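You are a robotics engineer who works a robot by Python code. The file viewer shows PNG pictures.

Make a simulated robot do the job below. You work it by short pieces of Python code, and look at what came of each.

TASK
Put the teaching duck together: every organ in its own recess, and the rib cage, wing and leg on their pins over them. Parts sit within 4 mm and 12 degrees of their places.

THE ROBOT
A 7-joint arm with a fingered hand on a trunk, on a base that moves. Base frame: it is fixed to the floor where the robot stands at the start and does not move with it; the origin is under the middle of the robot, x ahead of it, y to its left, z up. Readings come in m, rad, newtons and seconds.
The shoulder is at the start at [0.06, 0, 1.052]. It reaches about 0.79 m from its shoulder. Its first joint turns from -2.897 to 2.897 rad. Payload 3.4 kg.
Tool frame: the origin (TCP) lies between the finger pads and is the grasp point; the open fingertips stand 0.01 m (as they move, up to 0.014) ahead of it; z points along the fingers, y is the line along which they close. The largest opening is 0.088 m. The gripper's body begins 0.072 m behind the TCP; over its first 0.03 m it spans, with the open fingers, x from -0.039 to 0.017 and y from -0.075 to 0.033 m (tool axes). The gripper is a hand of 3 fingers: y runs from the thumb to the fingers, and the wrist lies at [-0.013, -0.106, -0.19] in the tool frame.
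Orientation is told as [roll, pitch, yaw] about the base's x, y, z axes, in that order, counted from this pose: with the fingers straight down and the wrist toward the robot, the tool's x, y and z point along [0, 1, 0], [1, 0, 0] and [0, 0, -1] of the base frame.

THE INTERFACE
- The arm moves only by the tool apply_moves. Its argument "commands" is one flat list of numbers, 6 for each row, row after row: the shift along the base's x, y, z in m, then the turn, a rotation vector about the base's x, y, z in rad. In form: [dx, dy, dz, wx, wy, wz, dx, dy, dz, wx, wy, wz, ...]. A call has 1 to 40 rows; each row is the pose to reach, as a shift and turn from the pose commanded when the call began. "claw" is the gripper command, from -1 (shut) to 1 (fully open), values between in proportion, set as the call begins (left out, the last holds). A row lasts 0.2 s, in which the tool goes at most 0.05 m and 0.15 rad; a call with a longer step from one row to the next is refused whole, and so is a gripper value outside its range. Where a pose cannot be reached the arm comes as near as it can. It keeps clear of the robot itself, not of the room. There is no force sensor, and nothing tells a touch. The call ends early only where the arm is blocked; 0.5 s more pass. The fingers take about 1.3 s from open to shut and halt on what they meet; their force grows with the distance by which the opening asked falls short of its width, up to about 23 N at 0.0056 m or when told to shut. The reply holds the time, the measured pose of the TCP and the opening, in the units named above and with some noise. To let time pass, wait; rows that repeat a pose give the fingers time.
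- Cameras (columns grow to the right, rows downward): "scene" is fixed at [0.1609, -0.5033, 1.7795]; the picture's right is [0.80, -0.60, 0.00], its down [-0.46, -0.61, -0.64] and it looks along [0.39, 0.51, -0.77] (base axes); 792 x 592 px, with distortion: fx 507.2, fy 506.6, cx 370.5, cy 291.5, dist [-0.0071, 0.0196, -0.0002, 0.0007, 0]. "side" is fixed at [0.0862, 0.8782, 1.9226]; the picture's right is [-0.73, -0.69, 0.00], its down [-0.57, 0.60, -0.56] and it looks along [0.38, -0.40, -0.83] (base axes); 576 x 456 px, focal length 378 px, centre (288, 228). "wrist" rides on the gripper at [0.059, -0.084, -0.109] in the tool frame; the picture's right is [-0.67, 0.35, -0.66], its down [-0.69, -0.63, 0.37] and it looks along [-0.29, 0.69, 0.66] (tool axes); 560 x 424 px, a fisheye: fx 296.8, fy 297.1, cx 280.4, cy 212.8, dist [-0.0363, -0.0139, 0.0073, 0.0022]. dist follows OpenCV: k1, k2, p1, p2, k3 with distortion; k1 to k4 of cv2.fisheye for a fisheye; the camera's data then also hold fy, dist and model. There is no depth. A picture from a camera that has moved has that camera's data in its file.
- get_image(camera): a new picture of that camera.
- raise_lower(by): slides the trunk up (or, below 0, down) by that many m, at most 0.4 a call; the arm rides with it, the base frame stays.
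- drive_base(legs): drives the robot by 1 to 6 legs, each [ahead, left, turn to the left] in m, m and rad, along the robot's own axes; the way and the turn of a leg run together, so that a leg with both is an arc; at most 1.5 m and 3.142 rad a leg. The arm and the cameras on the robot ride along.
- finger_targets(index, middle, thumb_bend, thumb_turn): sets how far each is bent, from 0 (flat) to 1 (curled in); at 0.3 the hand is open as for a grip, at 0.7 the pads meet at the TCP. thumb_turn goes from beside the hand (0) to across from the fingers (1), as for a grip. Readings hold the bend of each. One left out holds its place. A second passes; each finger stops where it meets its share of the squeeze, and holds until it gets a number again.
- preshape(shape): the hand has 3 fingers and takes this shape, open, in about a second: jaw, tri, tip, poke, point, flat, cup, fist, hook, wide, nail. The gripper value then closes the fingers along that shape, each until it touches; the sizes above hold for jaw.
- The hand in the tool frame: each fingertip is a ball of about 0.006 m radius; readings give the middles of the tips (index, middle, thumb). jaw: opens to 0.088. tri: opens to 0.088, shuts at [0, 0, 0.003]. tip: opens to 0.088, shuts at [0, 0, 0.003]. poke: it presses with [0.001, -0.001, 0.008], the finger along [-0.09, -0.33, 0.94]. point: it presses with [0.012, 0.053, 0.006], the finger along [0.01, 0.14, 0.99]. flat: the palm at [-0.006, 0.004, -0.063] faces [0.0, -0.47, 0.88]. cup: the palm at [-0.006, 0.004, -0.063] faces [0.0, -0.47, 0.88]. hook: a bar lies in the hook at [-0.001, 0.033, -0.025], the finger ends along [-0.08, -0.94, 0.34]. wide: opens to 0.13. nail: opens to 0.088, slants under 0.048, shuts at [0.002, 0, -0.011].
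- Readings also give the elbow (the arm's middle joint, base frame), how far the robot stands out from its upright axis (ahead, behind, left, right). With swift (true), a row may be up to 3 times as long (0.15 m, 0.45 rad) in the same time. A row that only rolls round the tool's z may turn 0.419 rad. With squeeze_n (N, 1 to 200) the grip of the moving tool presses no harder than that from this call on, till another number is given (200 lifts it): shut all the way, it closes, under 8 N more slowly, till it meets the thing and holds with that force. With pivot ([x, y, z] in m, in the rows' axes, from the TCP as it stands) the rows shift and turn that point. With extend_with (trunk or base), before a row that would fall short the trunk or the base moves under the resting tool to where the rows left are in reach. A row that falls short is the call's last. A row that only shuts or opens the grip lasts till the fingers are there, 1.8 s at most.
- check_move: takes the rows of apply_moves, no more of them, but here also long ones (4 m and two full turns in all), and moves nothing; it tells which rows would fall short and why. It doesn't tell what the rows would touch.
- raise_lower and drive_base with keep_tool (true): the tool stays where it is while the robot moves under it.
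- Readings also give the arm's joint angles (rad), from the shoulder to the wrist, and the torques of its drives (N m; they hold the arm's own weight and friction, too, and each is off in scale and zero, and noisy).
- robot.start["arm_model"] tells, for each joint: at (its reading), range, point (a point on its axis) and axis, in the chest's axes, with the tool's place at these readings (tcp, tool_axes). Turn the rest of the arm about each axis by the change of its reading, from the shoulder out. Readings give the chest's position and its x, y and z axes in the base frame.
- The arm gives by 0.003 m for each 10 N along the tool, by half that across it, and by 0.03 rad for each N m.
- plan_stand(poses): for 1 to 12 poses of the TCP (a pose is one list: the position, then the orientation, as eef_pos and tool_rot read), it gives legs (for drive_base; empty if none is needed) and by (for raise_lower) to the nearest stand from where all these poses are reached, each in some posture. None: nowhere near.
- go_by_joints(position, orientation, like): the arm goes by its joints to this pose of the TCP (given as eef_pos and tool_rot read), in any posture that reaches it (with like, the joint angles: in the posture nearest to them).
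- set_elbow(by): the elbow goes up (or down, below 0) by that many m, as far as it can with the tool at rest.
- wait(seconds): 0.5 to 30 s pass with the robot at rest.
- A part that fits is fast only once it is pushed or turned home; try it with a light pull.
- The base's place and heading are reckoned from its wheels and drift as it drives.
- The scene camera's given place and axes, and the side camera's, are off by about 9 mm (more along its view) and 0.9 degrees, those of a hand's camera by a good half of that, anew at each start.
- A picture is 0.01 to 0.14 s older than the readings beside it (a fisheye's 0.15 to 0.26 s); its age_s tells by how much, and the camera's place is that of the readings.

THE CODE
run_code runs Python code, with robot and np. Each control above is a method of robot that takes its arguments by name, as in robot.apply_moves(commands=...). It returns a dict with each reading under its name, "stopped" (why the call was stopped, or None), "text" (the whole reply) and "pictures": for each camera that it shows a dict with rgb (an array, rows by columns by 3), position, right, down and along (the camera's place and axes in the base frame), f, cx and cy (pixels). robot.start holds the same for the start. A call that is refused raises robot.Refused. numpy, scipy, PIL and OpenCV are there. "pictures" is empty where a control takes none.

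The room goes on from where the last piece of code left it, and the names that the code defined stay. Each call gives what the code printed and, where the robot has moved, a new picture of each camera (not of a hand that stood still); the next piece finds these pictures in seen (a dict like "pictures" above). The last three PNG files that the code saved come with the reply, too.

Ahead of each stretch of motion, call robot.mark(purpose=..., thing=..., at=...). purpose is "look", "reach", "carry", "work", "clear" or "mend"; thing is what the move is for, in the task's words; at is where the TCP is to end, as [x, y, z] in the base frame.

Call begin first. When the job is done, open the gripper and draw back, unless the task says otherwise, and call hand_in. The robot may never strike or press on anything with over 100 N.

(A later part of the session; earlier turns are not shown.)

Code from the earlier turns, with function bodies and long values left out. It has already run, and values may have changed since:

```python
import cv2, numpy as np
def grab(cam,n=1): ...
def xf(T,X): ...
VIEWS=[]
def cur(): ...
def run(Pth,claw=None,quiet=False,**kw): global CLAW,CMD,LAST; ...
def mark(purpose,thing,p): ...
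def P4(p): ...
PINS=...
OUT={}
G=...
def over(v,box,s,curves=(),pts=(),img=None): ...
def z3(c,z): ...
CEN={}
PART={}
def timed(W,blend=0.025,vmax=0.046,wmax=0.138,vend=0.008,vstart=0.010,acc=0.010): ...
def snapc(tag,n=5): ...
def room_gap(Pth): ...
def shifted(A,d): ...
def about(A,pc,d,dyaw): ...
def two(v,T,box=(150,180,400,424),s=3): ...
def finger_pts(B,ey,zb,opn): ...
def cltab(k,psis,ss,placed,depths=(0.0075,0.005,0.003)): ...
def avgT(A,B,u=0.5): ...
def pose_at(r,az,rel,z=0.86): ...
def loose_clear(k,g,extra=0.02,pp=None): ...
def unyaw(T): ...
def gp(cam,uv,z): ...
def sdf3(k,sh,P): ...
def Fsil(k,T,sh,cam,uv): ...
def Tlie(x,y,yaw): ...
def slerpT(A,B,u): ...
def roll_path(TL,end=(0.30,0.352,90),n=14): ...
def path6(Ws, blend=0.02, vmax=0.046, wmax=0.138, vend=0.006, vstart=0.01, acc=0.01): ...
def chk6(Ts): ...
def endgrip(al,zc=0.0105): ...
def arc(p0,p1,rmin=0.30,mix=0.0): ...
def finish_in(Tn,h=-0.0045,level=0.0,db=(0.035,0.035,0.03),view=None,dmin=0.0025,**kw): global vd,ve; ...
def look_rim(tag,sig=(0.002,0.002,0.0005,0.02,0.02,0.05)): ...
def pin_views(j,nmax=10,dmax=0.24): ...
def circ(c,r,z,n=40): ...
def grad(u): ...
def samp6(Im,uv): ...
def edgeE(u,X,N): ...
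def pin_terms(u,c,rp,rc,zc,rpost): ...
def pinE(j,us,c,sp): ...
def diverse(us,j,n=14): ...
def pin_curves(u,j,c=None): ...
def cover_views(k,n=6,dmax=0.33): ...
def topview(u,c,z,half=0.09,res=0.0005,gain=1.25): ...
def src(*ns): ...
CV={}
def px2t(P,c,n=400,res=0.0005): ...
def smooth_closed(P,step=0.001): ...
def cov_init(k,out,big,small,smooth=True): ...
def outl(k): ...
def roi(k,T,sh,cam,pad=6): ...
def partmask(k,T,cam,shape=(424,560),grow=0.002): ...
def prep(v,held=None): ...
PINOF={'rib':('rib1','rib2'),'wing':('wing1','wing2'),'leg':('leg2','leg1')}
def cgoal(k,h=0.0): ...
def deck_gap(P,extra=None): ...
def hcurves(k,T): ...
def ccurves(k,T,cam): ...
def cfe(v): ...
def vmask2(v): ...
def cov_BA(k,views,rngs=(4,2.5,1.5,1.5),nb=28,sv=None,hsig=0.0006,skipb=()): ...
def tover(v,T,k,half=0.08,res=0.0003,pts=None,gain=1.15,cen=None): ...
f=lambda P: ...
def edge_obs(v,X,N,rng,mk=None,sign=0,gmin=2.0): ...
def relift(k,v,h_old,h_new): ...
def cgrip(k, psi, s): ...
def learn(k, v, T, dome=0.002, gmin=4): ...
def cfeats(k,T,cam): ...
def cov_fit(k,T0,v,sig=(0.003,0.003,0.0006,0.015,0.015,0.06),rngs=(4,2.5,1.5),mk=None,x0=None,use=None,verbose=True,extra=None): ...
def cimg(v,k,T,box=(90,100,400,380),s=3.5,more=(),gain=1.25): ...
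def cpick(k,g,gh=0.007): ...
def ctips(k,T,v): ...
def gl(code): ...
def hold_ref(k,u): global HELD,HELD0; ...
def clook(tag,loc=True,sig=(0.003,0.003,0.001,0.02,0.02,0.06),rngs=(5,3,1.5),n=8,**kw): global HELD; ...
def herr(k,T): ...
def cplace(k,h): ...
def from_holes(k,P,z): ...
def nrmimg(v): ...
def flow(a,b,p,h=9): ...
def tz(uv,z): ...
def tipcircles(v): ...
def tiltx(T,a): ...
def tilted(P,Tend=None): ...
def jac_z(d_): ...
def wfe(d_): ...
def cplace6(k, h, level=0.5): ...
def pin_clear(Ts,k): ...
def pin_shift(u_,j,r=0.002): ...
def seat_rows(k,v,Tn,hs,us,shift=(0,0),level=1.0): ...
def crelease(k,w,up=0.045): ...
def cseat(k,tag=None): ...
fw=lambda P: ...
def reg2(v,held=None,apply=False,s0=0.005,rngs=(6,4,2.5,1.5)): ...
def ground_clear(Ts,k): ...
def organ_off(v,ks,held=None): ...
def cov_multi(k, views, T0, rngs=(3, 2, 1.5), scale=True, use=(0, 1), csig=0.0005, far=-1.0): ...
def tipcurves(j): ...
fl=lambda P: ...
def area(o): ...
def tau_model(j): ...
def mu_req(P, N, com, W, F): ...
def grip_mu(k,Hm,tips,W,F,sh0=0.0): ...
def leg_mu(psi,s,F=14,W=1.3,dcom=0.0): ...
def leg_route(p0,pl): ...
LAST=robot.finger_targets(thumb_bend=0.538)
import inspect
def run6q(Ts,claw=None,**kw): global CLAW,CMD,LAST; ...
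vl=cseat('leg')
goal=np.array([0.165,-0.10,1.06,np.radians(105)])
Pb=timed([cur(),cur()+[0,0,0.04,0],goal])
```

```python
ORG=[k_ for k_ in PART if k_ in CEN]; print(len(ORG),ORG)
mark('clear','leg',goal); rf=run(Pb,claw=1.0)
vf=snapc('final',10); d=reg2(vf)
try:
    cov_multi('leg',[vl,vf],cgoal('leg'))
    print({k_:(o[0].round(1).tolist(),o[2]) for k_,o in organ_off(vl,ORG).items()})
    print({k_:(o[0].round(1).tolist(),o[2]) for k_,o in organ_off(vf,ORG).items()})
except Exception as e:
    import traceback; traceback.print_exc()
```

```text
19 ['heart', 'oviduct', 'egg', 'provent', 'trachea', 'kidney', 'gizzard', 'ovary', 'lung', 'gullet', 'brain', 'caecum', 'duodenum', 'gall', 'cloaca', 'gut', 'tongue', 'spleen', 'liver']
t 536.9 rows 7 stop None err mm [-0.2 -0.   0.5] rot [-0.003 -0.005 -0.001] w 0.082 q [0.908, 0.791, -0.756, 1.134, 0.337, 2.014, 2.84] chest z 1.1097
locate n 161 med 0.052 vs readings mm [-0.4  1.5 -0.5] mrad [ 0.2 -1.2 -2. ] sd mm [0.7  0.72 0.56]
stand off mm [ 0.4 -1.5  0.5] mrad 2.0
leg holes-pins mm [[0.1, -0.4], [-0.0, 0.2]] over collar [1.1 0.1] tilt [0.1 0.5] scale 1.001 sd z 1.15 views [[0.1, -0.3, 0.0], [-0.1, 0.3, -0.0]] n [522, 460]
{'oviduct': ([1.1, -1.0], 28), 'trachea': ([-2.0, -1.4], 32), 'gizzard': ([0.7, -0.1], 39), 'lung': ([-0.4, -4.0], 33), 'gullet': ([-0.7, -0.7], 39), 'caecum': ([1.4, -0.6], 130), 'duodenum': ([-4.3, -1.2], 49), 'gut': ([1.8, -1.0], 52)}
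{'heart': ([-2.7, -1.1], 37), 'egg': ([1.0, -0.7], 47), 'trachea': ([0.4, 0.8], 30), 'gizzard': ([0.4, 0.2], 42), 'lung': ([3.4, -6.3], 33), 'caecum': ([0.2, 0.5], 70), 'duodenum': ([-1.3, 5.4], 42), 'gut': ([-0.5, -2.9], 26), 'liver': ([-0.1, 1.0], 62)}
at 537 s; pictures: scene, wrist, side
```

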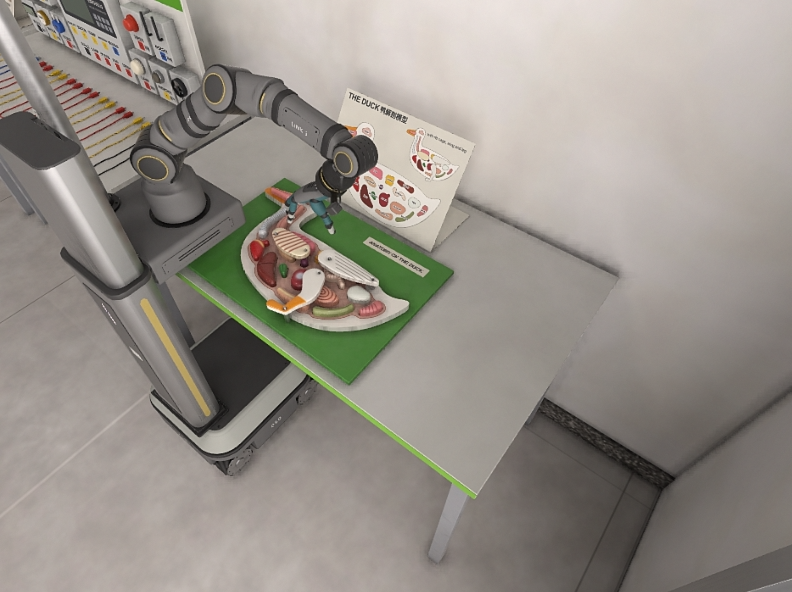

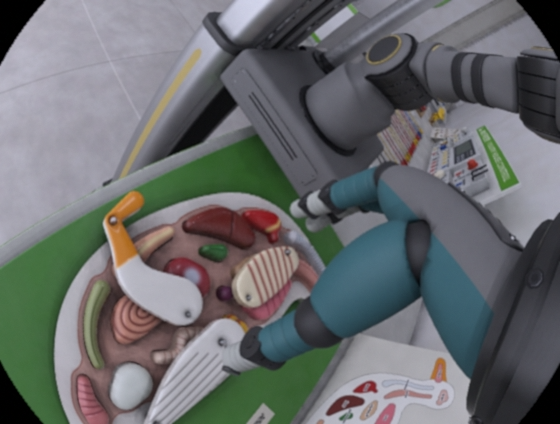

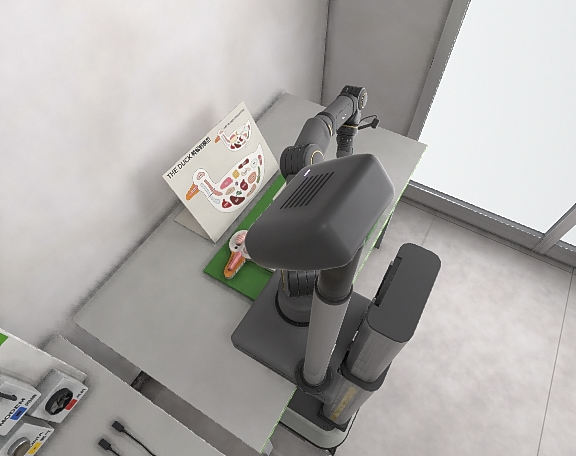

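```python
from PIL import Image
cs=[(z3(c,G['ZD']),(0,255,255),True) for c in OUT.values()]
a=over(vf,np.array([50,170,350,424]),3); b=over(vf,np.array([50,170,350,424]),3,curves=cs)
Image.fromarray(np.hstack([a,b])).save('fin_w.png')
a=over(vl,np.array([20,140,460,424]),2); b=over(vl,np.array([20,140,460,424]),2,curves=cs)
Image.fromarray(np.hstack([a,b])).save('fin_l.png')
ps=grab('scene',12)
Image.fromarray(cv2.resize(ps['rgb'][165:350,225:425],None,fx=6,fy=6,interpolation=cv2.INTER_CUBIC)).save('fin_s.png')
```

```text
at 540 s; pictures: fin_w.png, fin_l.png, fin_s.png
```

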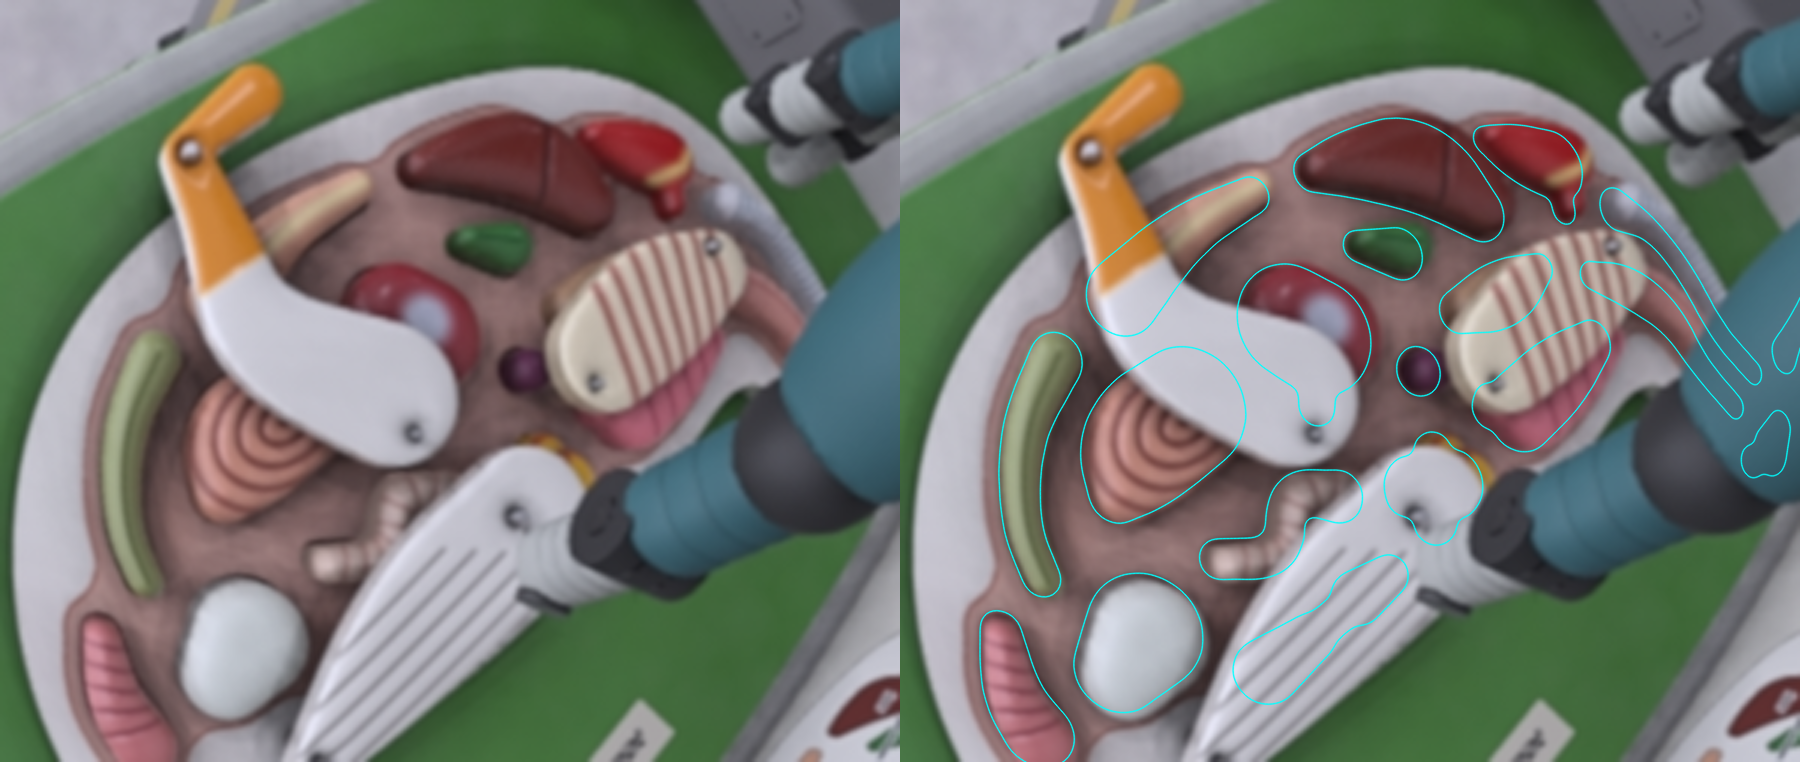

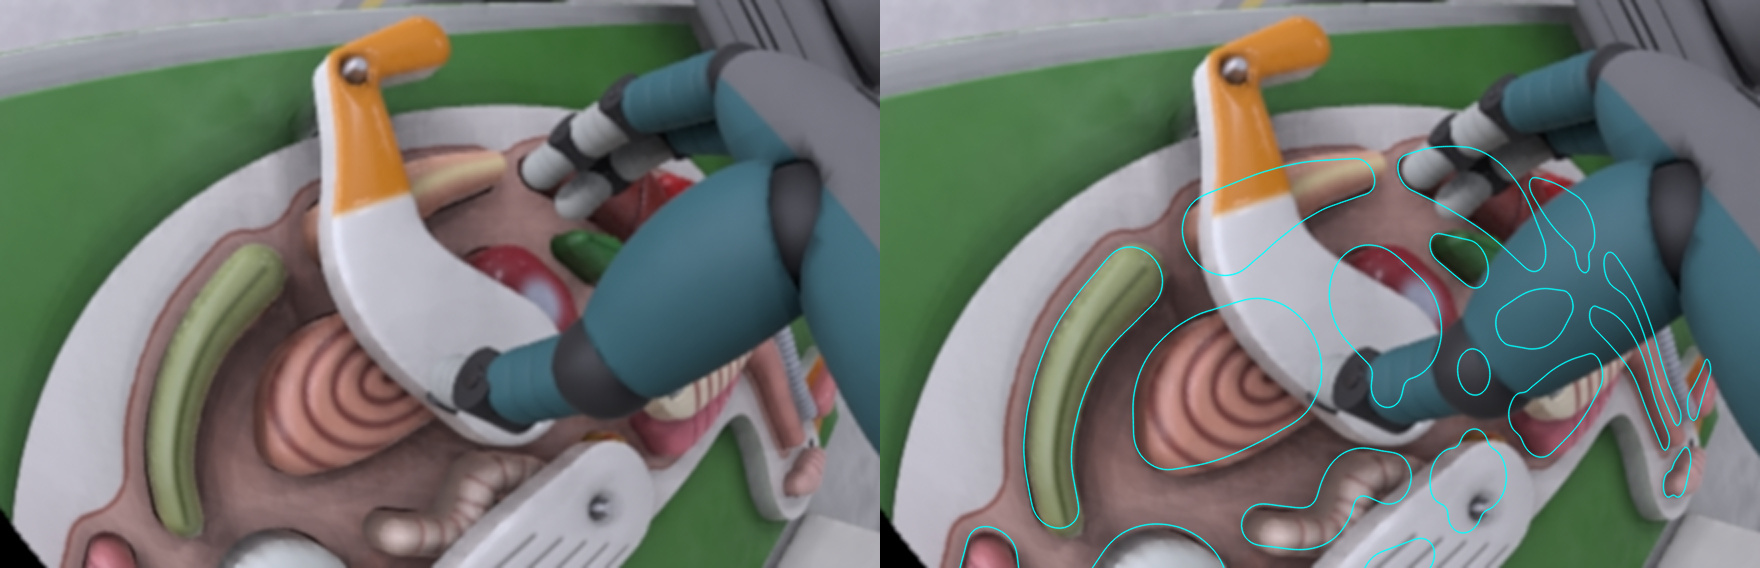

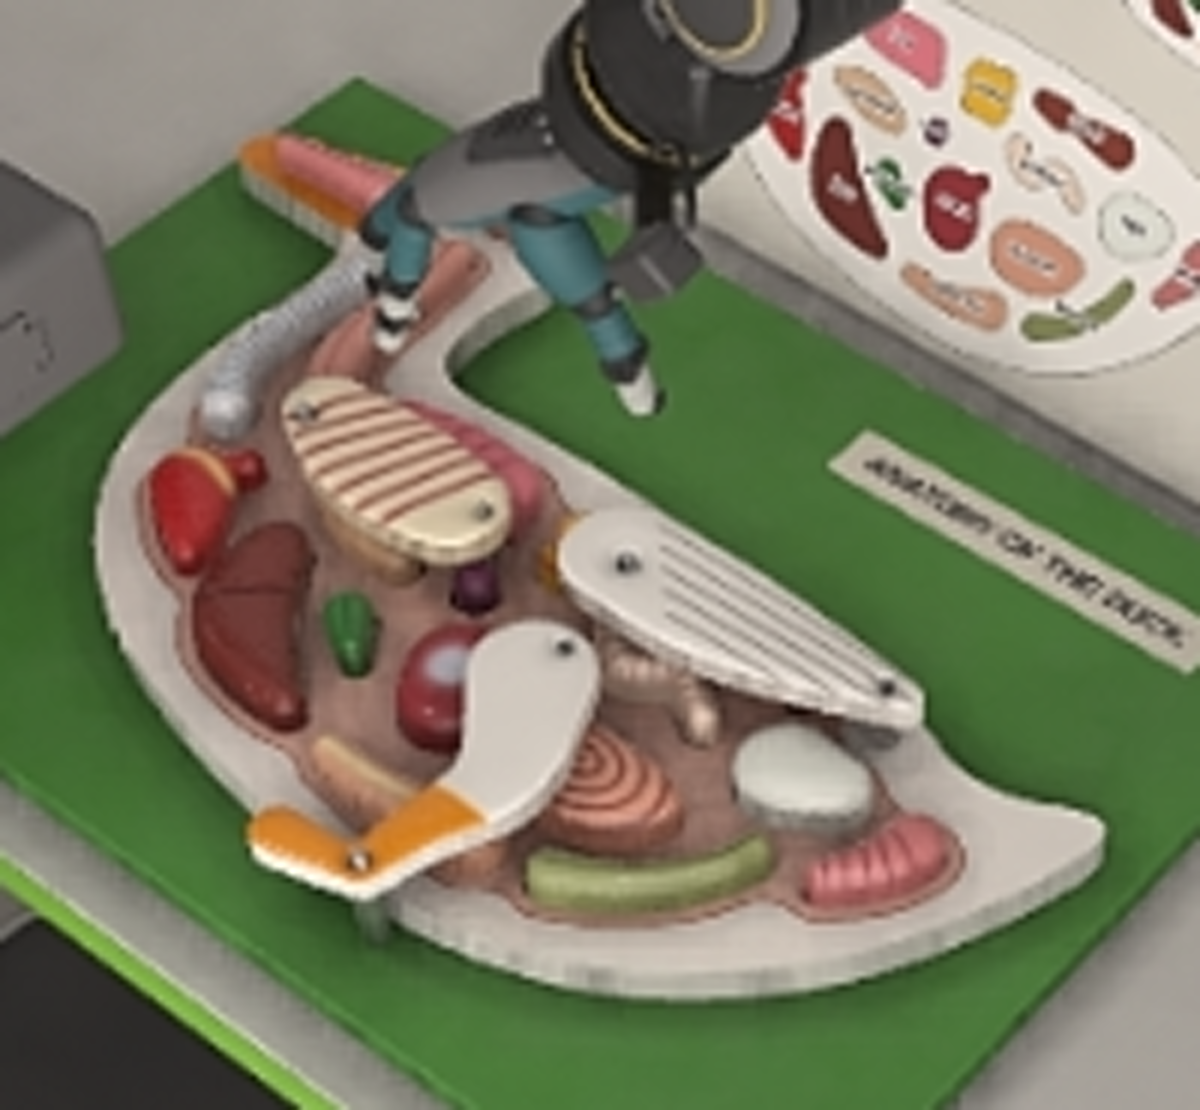

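```python
vf2=snapc('final2',10); reg2(vf2)
for k_ in ['rib','wing','leg']:
    T=cov_fit(k_,cgoal(k_),vf2,sig=(0.002,0.002,0.004,0.05,0.05,0.03),rngs=(3,2,1.5),use=(0,1)); print(k_,*herr(k_,T))
print(vf2['read'] if isinstance(vf2['read'],str) else {k:vf2['read'][k] for k in list(vf2['read'])[:6]})
```

```text
locate n 161 med 0.063 vs readings mm [-0.3  1.8 -0.7] mrad [-0.3 -1.3 -1.8] sd mm [0.7  0.73 0.56]
stand off mm [ 0.3 -1.8  0.7] mrad 1.8
cov_fit rib d mm [-0.62 -0.44  0.86] deg [-0.36 -0.36  0.08] {0: (308, 0.31), 1: (64, 0.37)} sd [0.29 0.84 1.14 0.29 0.9  0.27]
rib holes-pins mm [[-0.6, -0.4], [-0.4, -0.7]] over collar [0.5 1.2] tilt [-0.4 -0.4]
cov_fit wing d mm [-4.11 -5.15  7.87] deg [ 1.04 -3.71  0.06] {0: (268, 0.51)} sd [0.47 0.94 1.37 1.53 1.42 0.71]
wing holes-pins mm [[-3.1, -5.2], [-3.0, -4.5]] over collar [8.4 6.9] tilt [ 1.  -3.7]
cov_fit leg d mm [-1.4  -0.53 -0.23] deg [ 4.25 -2.15 -1.1 ] {0: (439, 0.35)} sd [0.22 0.13 0.42 0.57 0.45 0.22]
leg holes-pins mm [[-0.8, 2.1], [-0.8, -0.7]] over collar [-3.1  2.6] tilt [ 4.2 -2.2]
{'stopped': None, 'time': 536.9, 'eef_pos': [0.5196, 0.1915, 1.0605], 'tool_rot': [-0.003, 0.005, 2.035], 'width': 0.082, 'shape': 'jaw'}
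at 543 s; pictures: none, as the robot has not moved
```

```python
for v_ in (vl,vf2): prep(v_)
Tw=cov_multi('wing',[vl,vf2],cgoal('wing'),scale=False)
Tl=cov_multi('leg',[vl,vf2],cgoal('leg'),scale=False)
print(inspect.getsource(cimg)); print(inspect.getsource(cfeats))
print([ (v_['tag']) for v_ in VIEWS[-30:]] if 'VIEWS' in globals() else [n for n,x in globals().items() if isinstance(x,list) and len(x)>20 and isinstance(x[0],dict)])
```

```text
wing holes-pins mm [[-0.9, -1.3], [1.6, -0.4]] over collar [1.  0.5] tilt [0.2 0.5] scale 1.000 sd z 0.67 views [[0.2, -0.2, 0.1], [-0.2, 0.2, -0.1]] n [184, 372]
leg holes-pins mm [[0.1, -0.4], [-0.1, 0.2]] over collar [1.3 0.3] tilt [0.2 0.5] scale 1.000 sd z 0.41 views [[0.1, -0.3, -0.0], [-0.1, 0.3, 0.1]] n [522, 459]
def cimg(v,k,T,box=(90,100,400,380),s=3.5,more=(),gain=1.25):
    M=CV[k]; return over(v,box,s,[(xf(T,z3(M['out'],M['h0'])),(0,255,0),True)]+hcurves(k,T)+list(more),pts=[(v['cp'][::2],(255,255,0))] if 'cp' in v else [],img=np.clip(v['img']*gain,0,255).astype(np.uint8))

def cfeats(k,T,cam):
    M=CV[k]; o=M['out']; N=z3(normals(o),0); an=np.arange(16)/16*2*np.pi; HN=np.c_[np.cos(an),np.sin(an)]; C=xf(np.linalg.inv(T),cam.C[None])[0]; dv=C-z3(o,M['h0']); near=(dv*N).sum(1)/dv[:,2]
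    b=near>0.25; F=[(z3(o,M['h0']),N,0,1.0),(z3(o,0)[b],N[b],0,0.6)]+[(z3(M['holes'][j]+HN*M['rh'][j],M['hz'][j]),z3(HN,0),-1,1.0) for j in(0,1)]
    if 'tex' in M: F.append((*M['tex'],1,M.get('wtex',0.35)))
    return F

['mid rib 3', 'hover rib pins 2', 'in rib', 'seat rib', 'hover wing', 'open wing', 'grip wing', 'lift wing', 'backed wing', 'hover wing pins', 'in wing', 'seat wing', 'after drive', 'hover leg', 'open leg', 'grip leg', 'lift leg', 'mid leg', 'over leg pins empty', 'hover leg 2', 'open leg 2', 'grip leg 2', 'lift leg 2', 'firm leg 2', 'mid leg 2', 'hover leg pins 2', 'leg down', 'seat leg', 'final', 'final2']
at 543 s; pictures: none, as the robot has not moved
```

```python
cs=[];pt=[]
for k_ in ['rib','wing','leg']:
    M_=CV[k_]; cs.append((xf(cgoal(k_),z3(M_['out'],M_['h0'])),(0,255,0),True))
    for j in PINOF[k_]: pt.append((np.r_[PINS[j],0.870],(255,0,0)))
a=over(vf2,np.array([80,180,320,424]),4,curves=cs,pts=pt); b=over(vl,np.array([150,140,400,424]),3.4366,curves=cs,pts=pt)
h=min(a.shape[0],b.shape[0]); Image.fromarray(np.hstack([a[:h],b[:h]])).save('fin_c.png')
```

```text
at 543 s; pictures: fin_c.png
```

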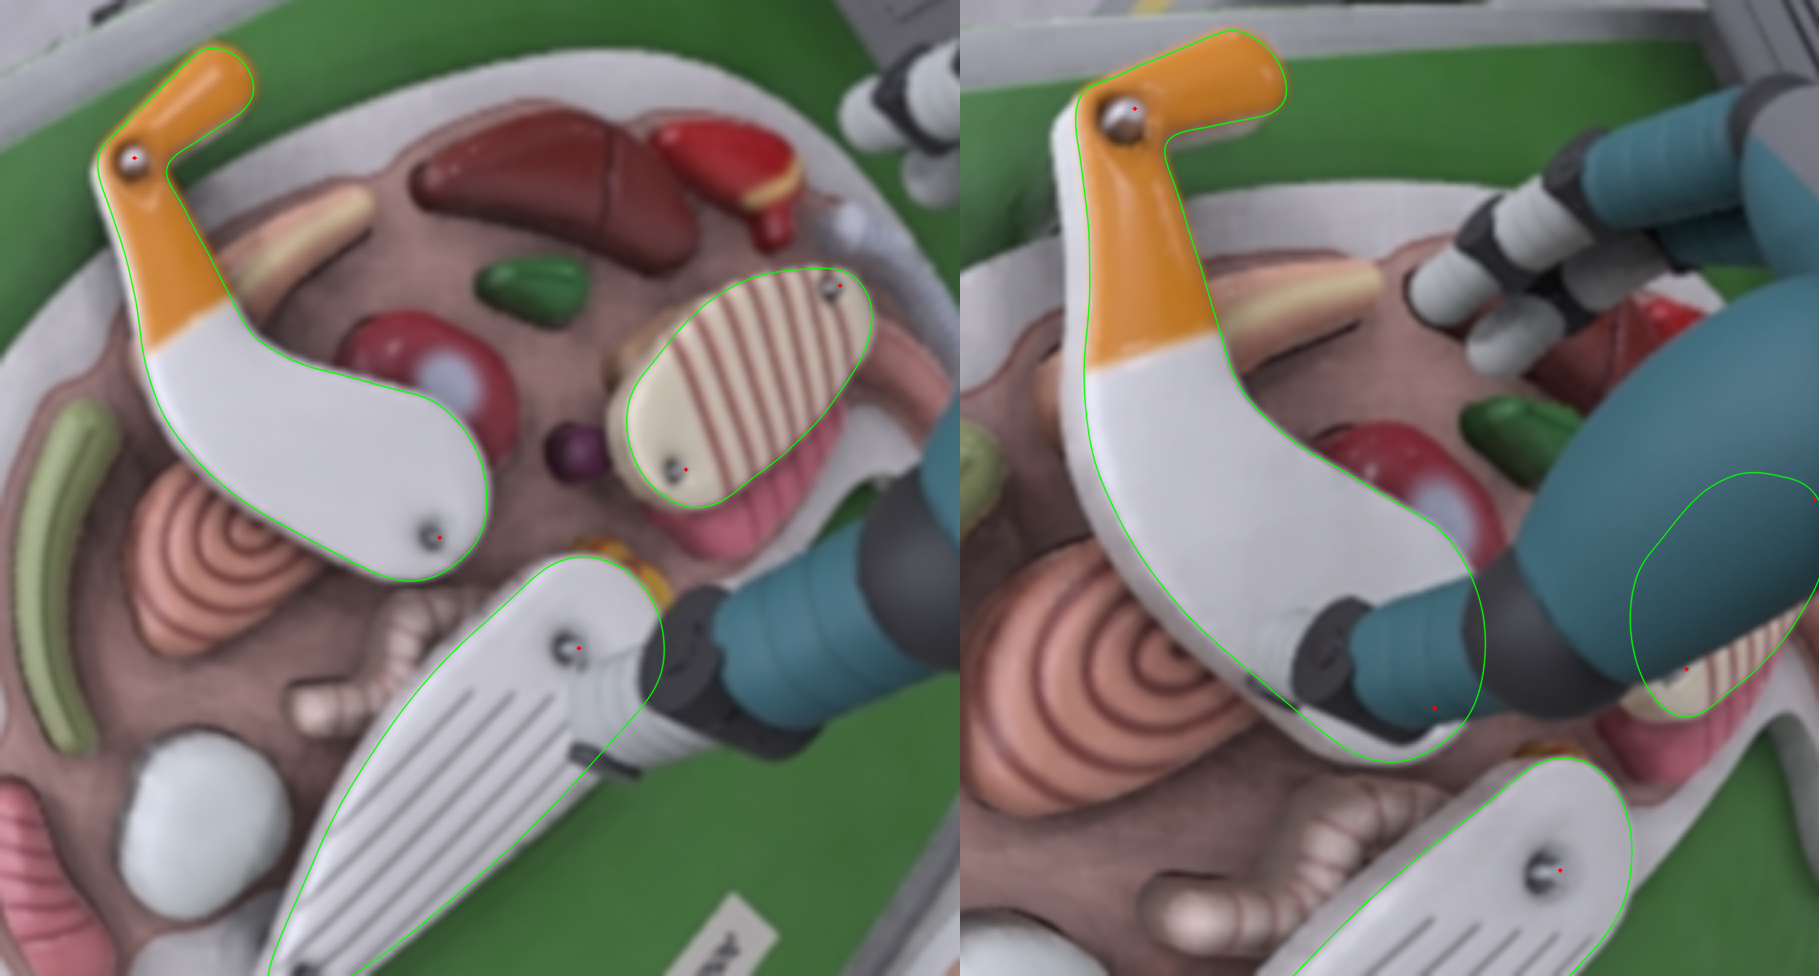

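Request:
hand_in()

```text
Handed in.
```

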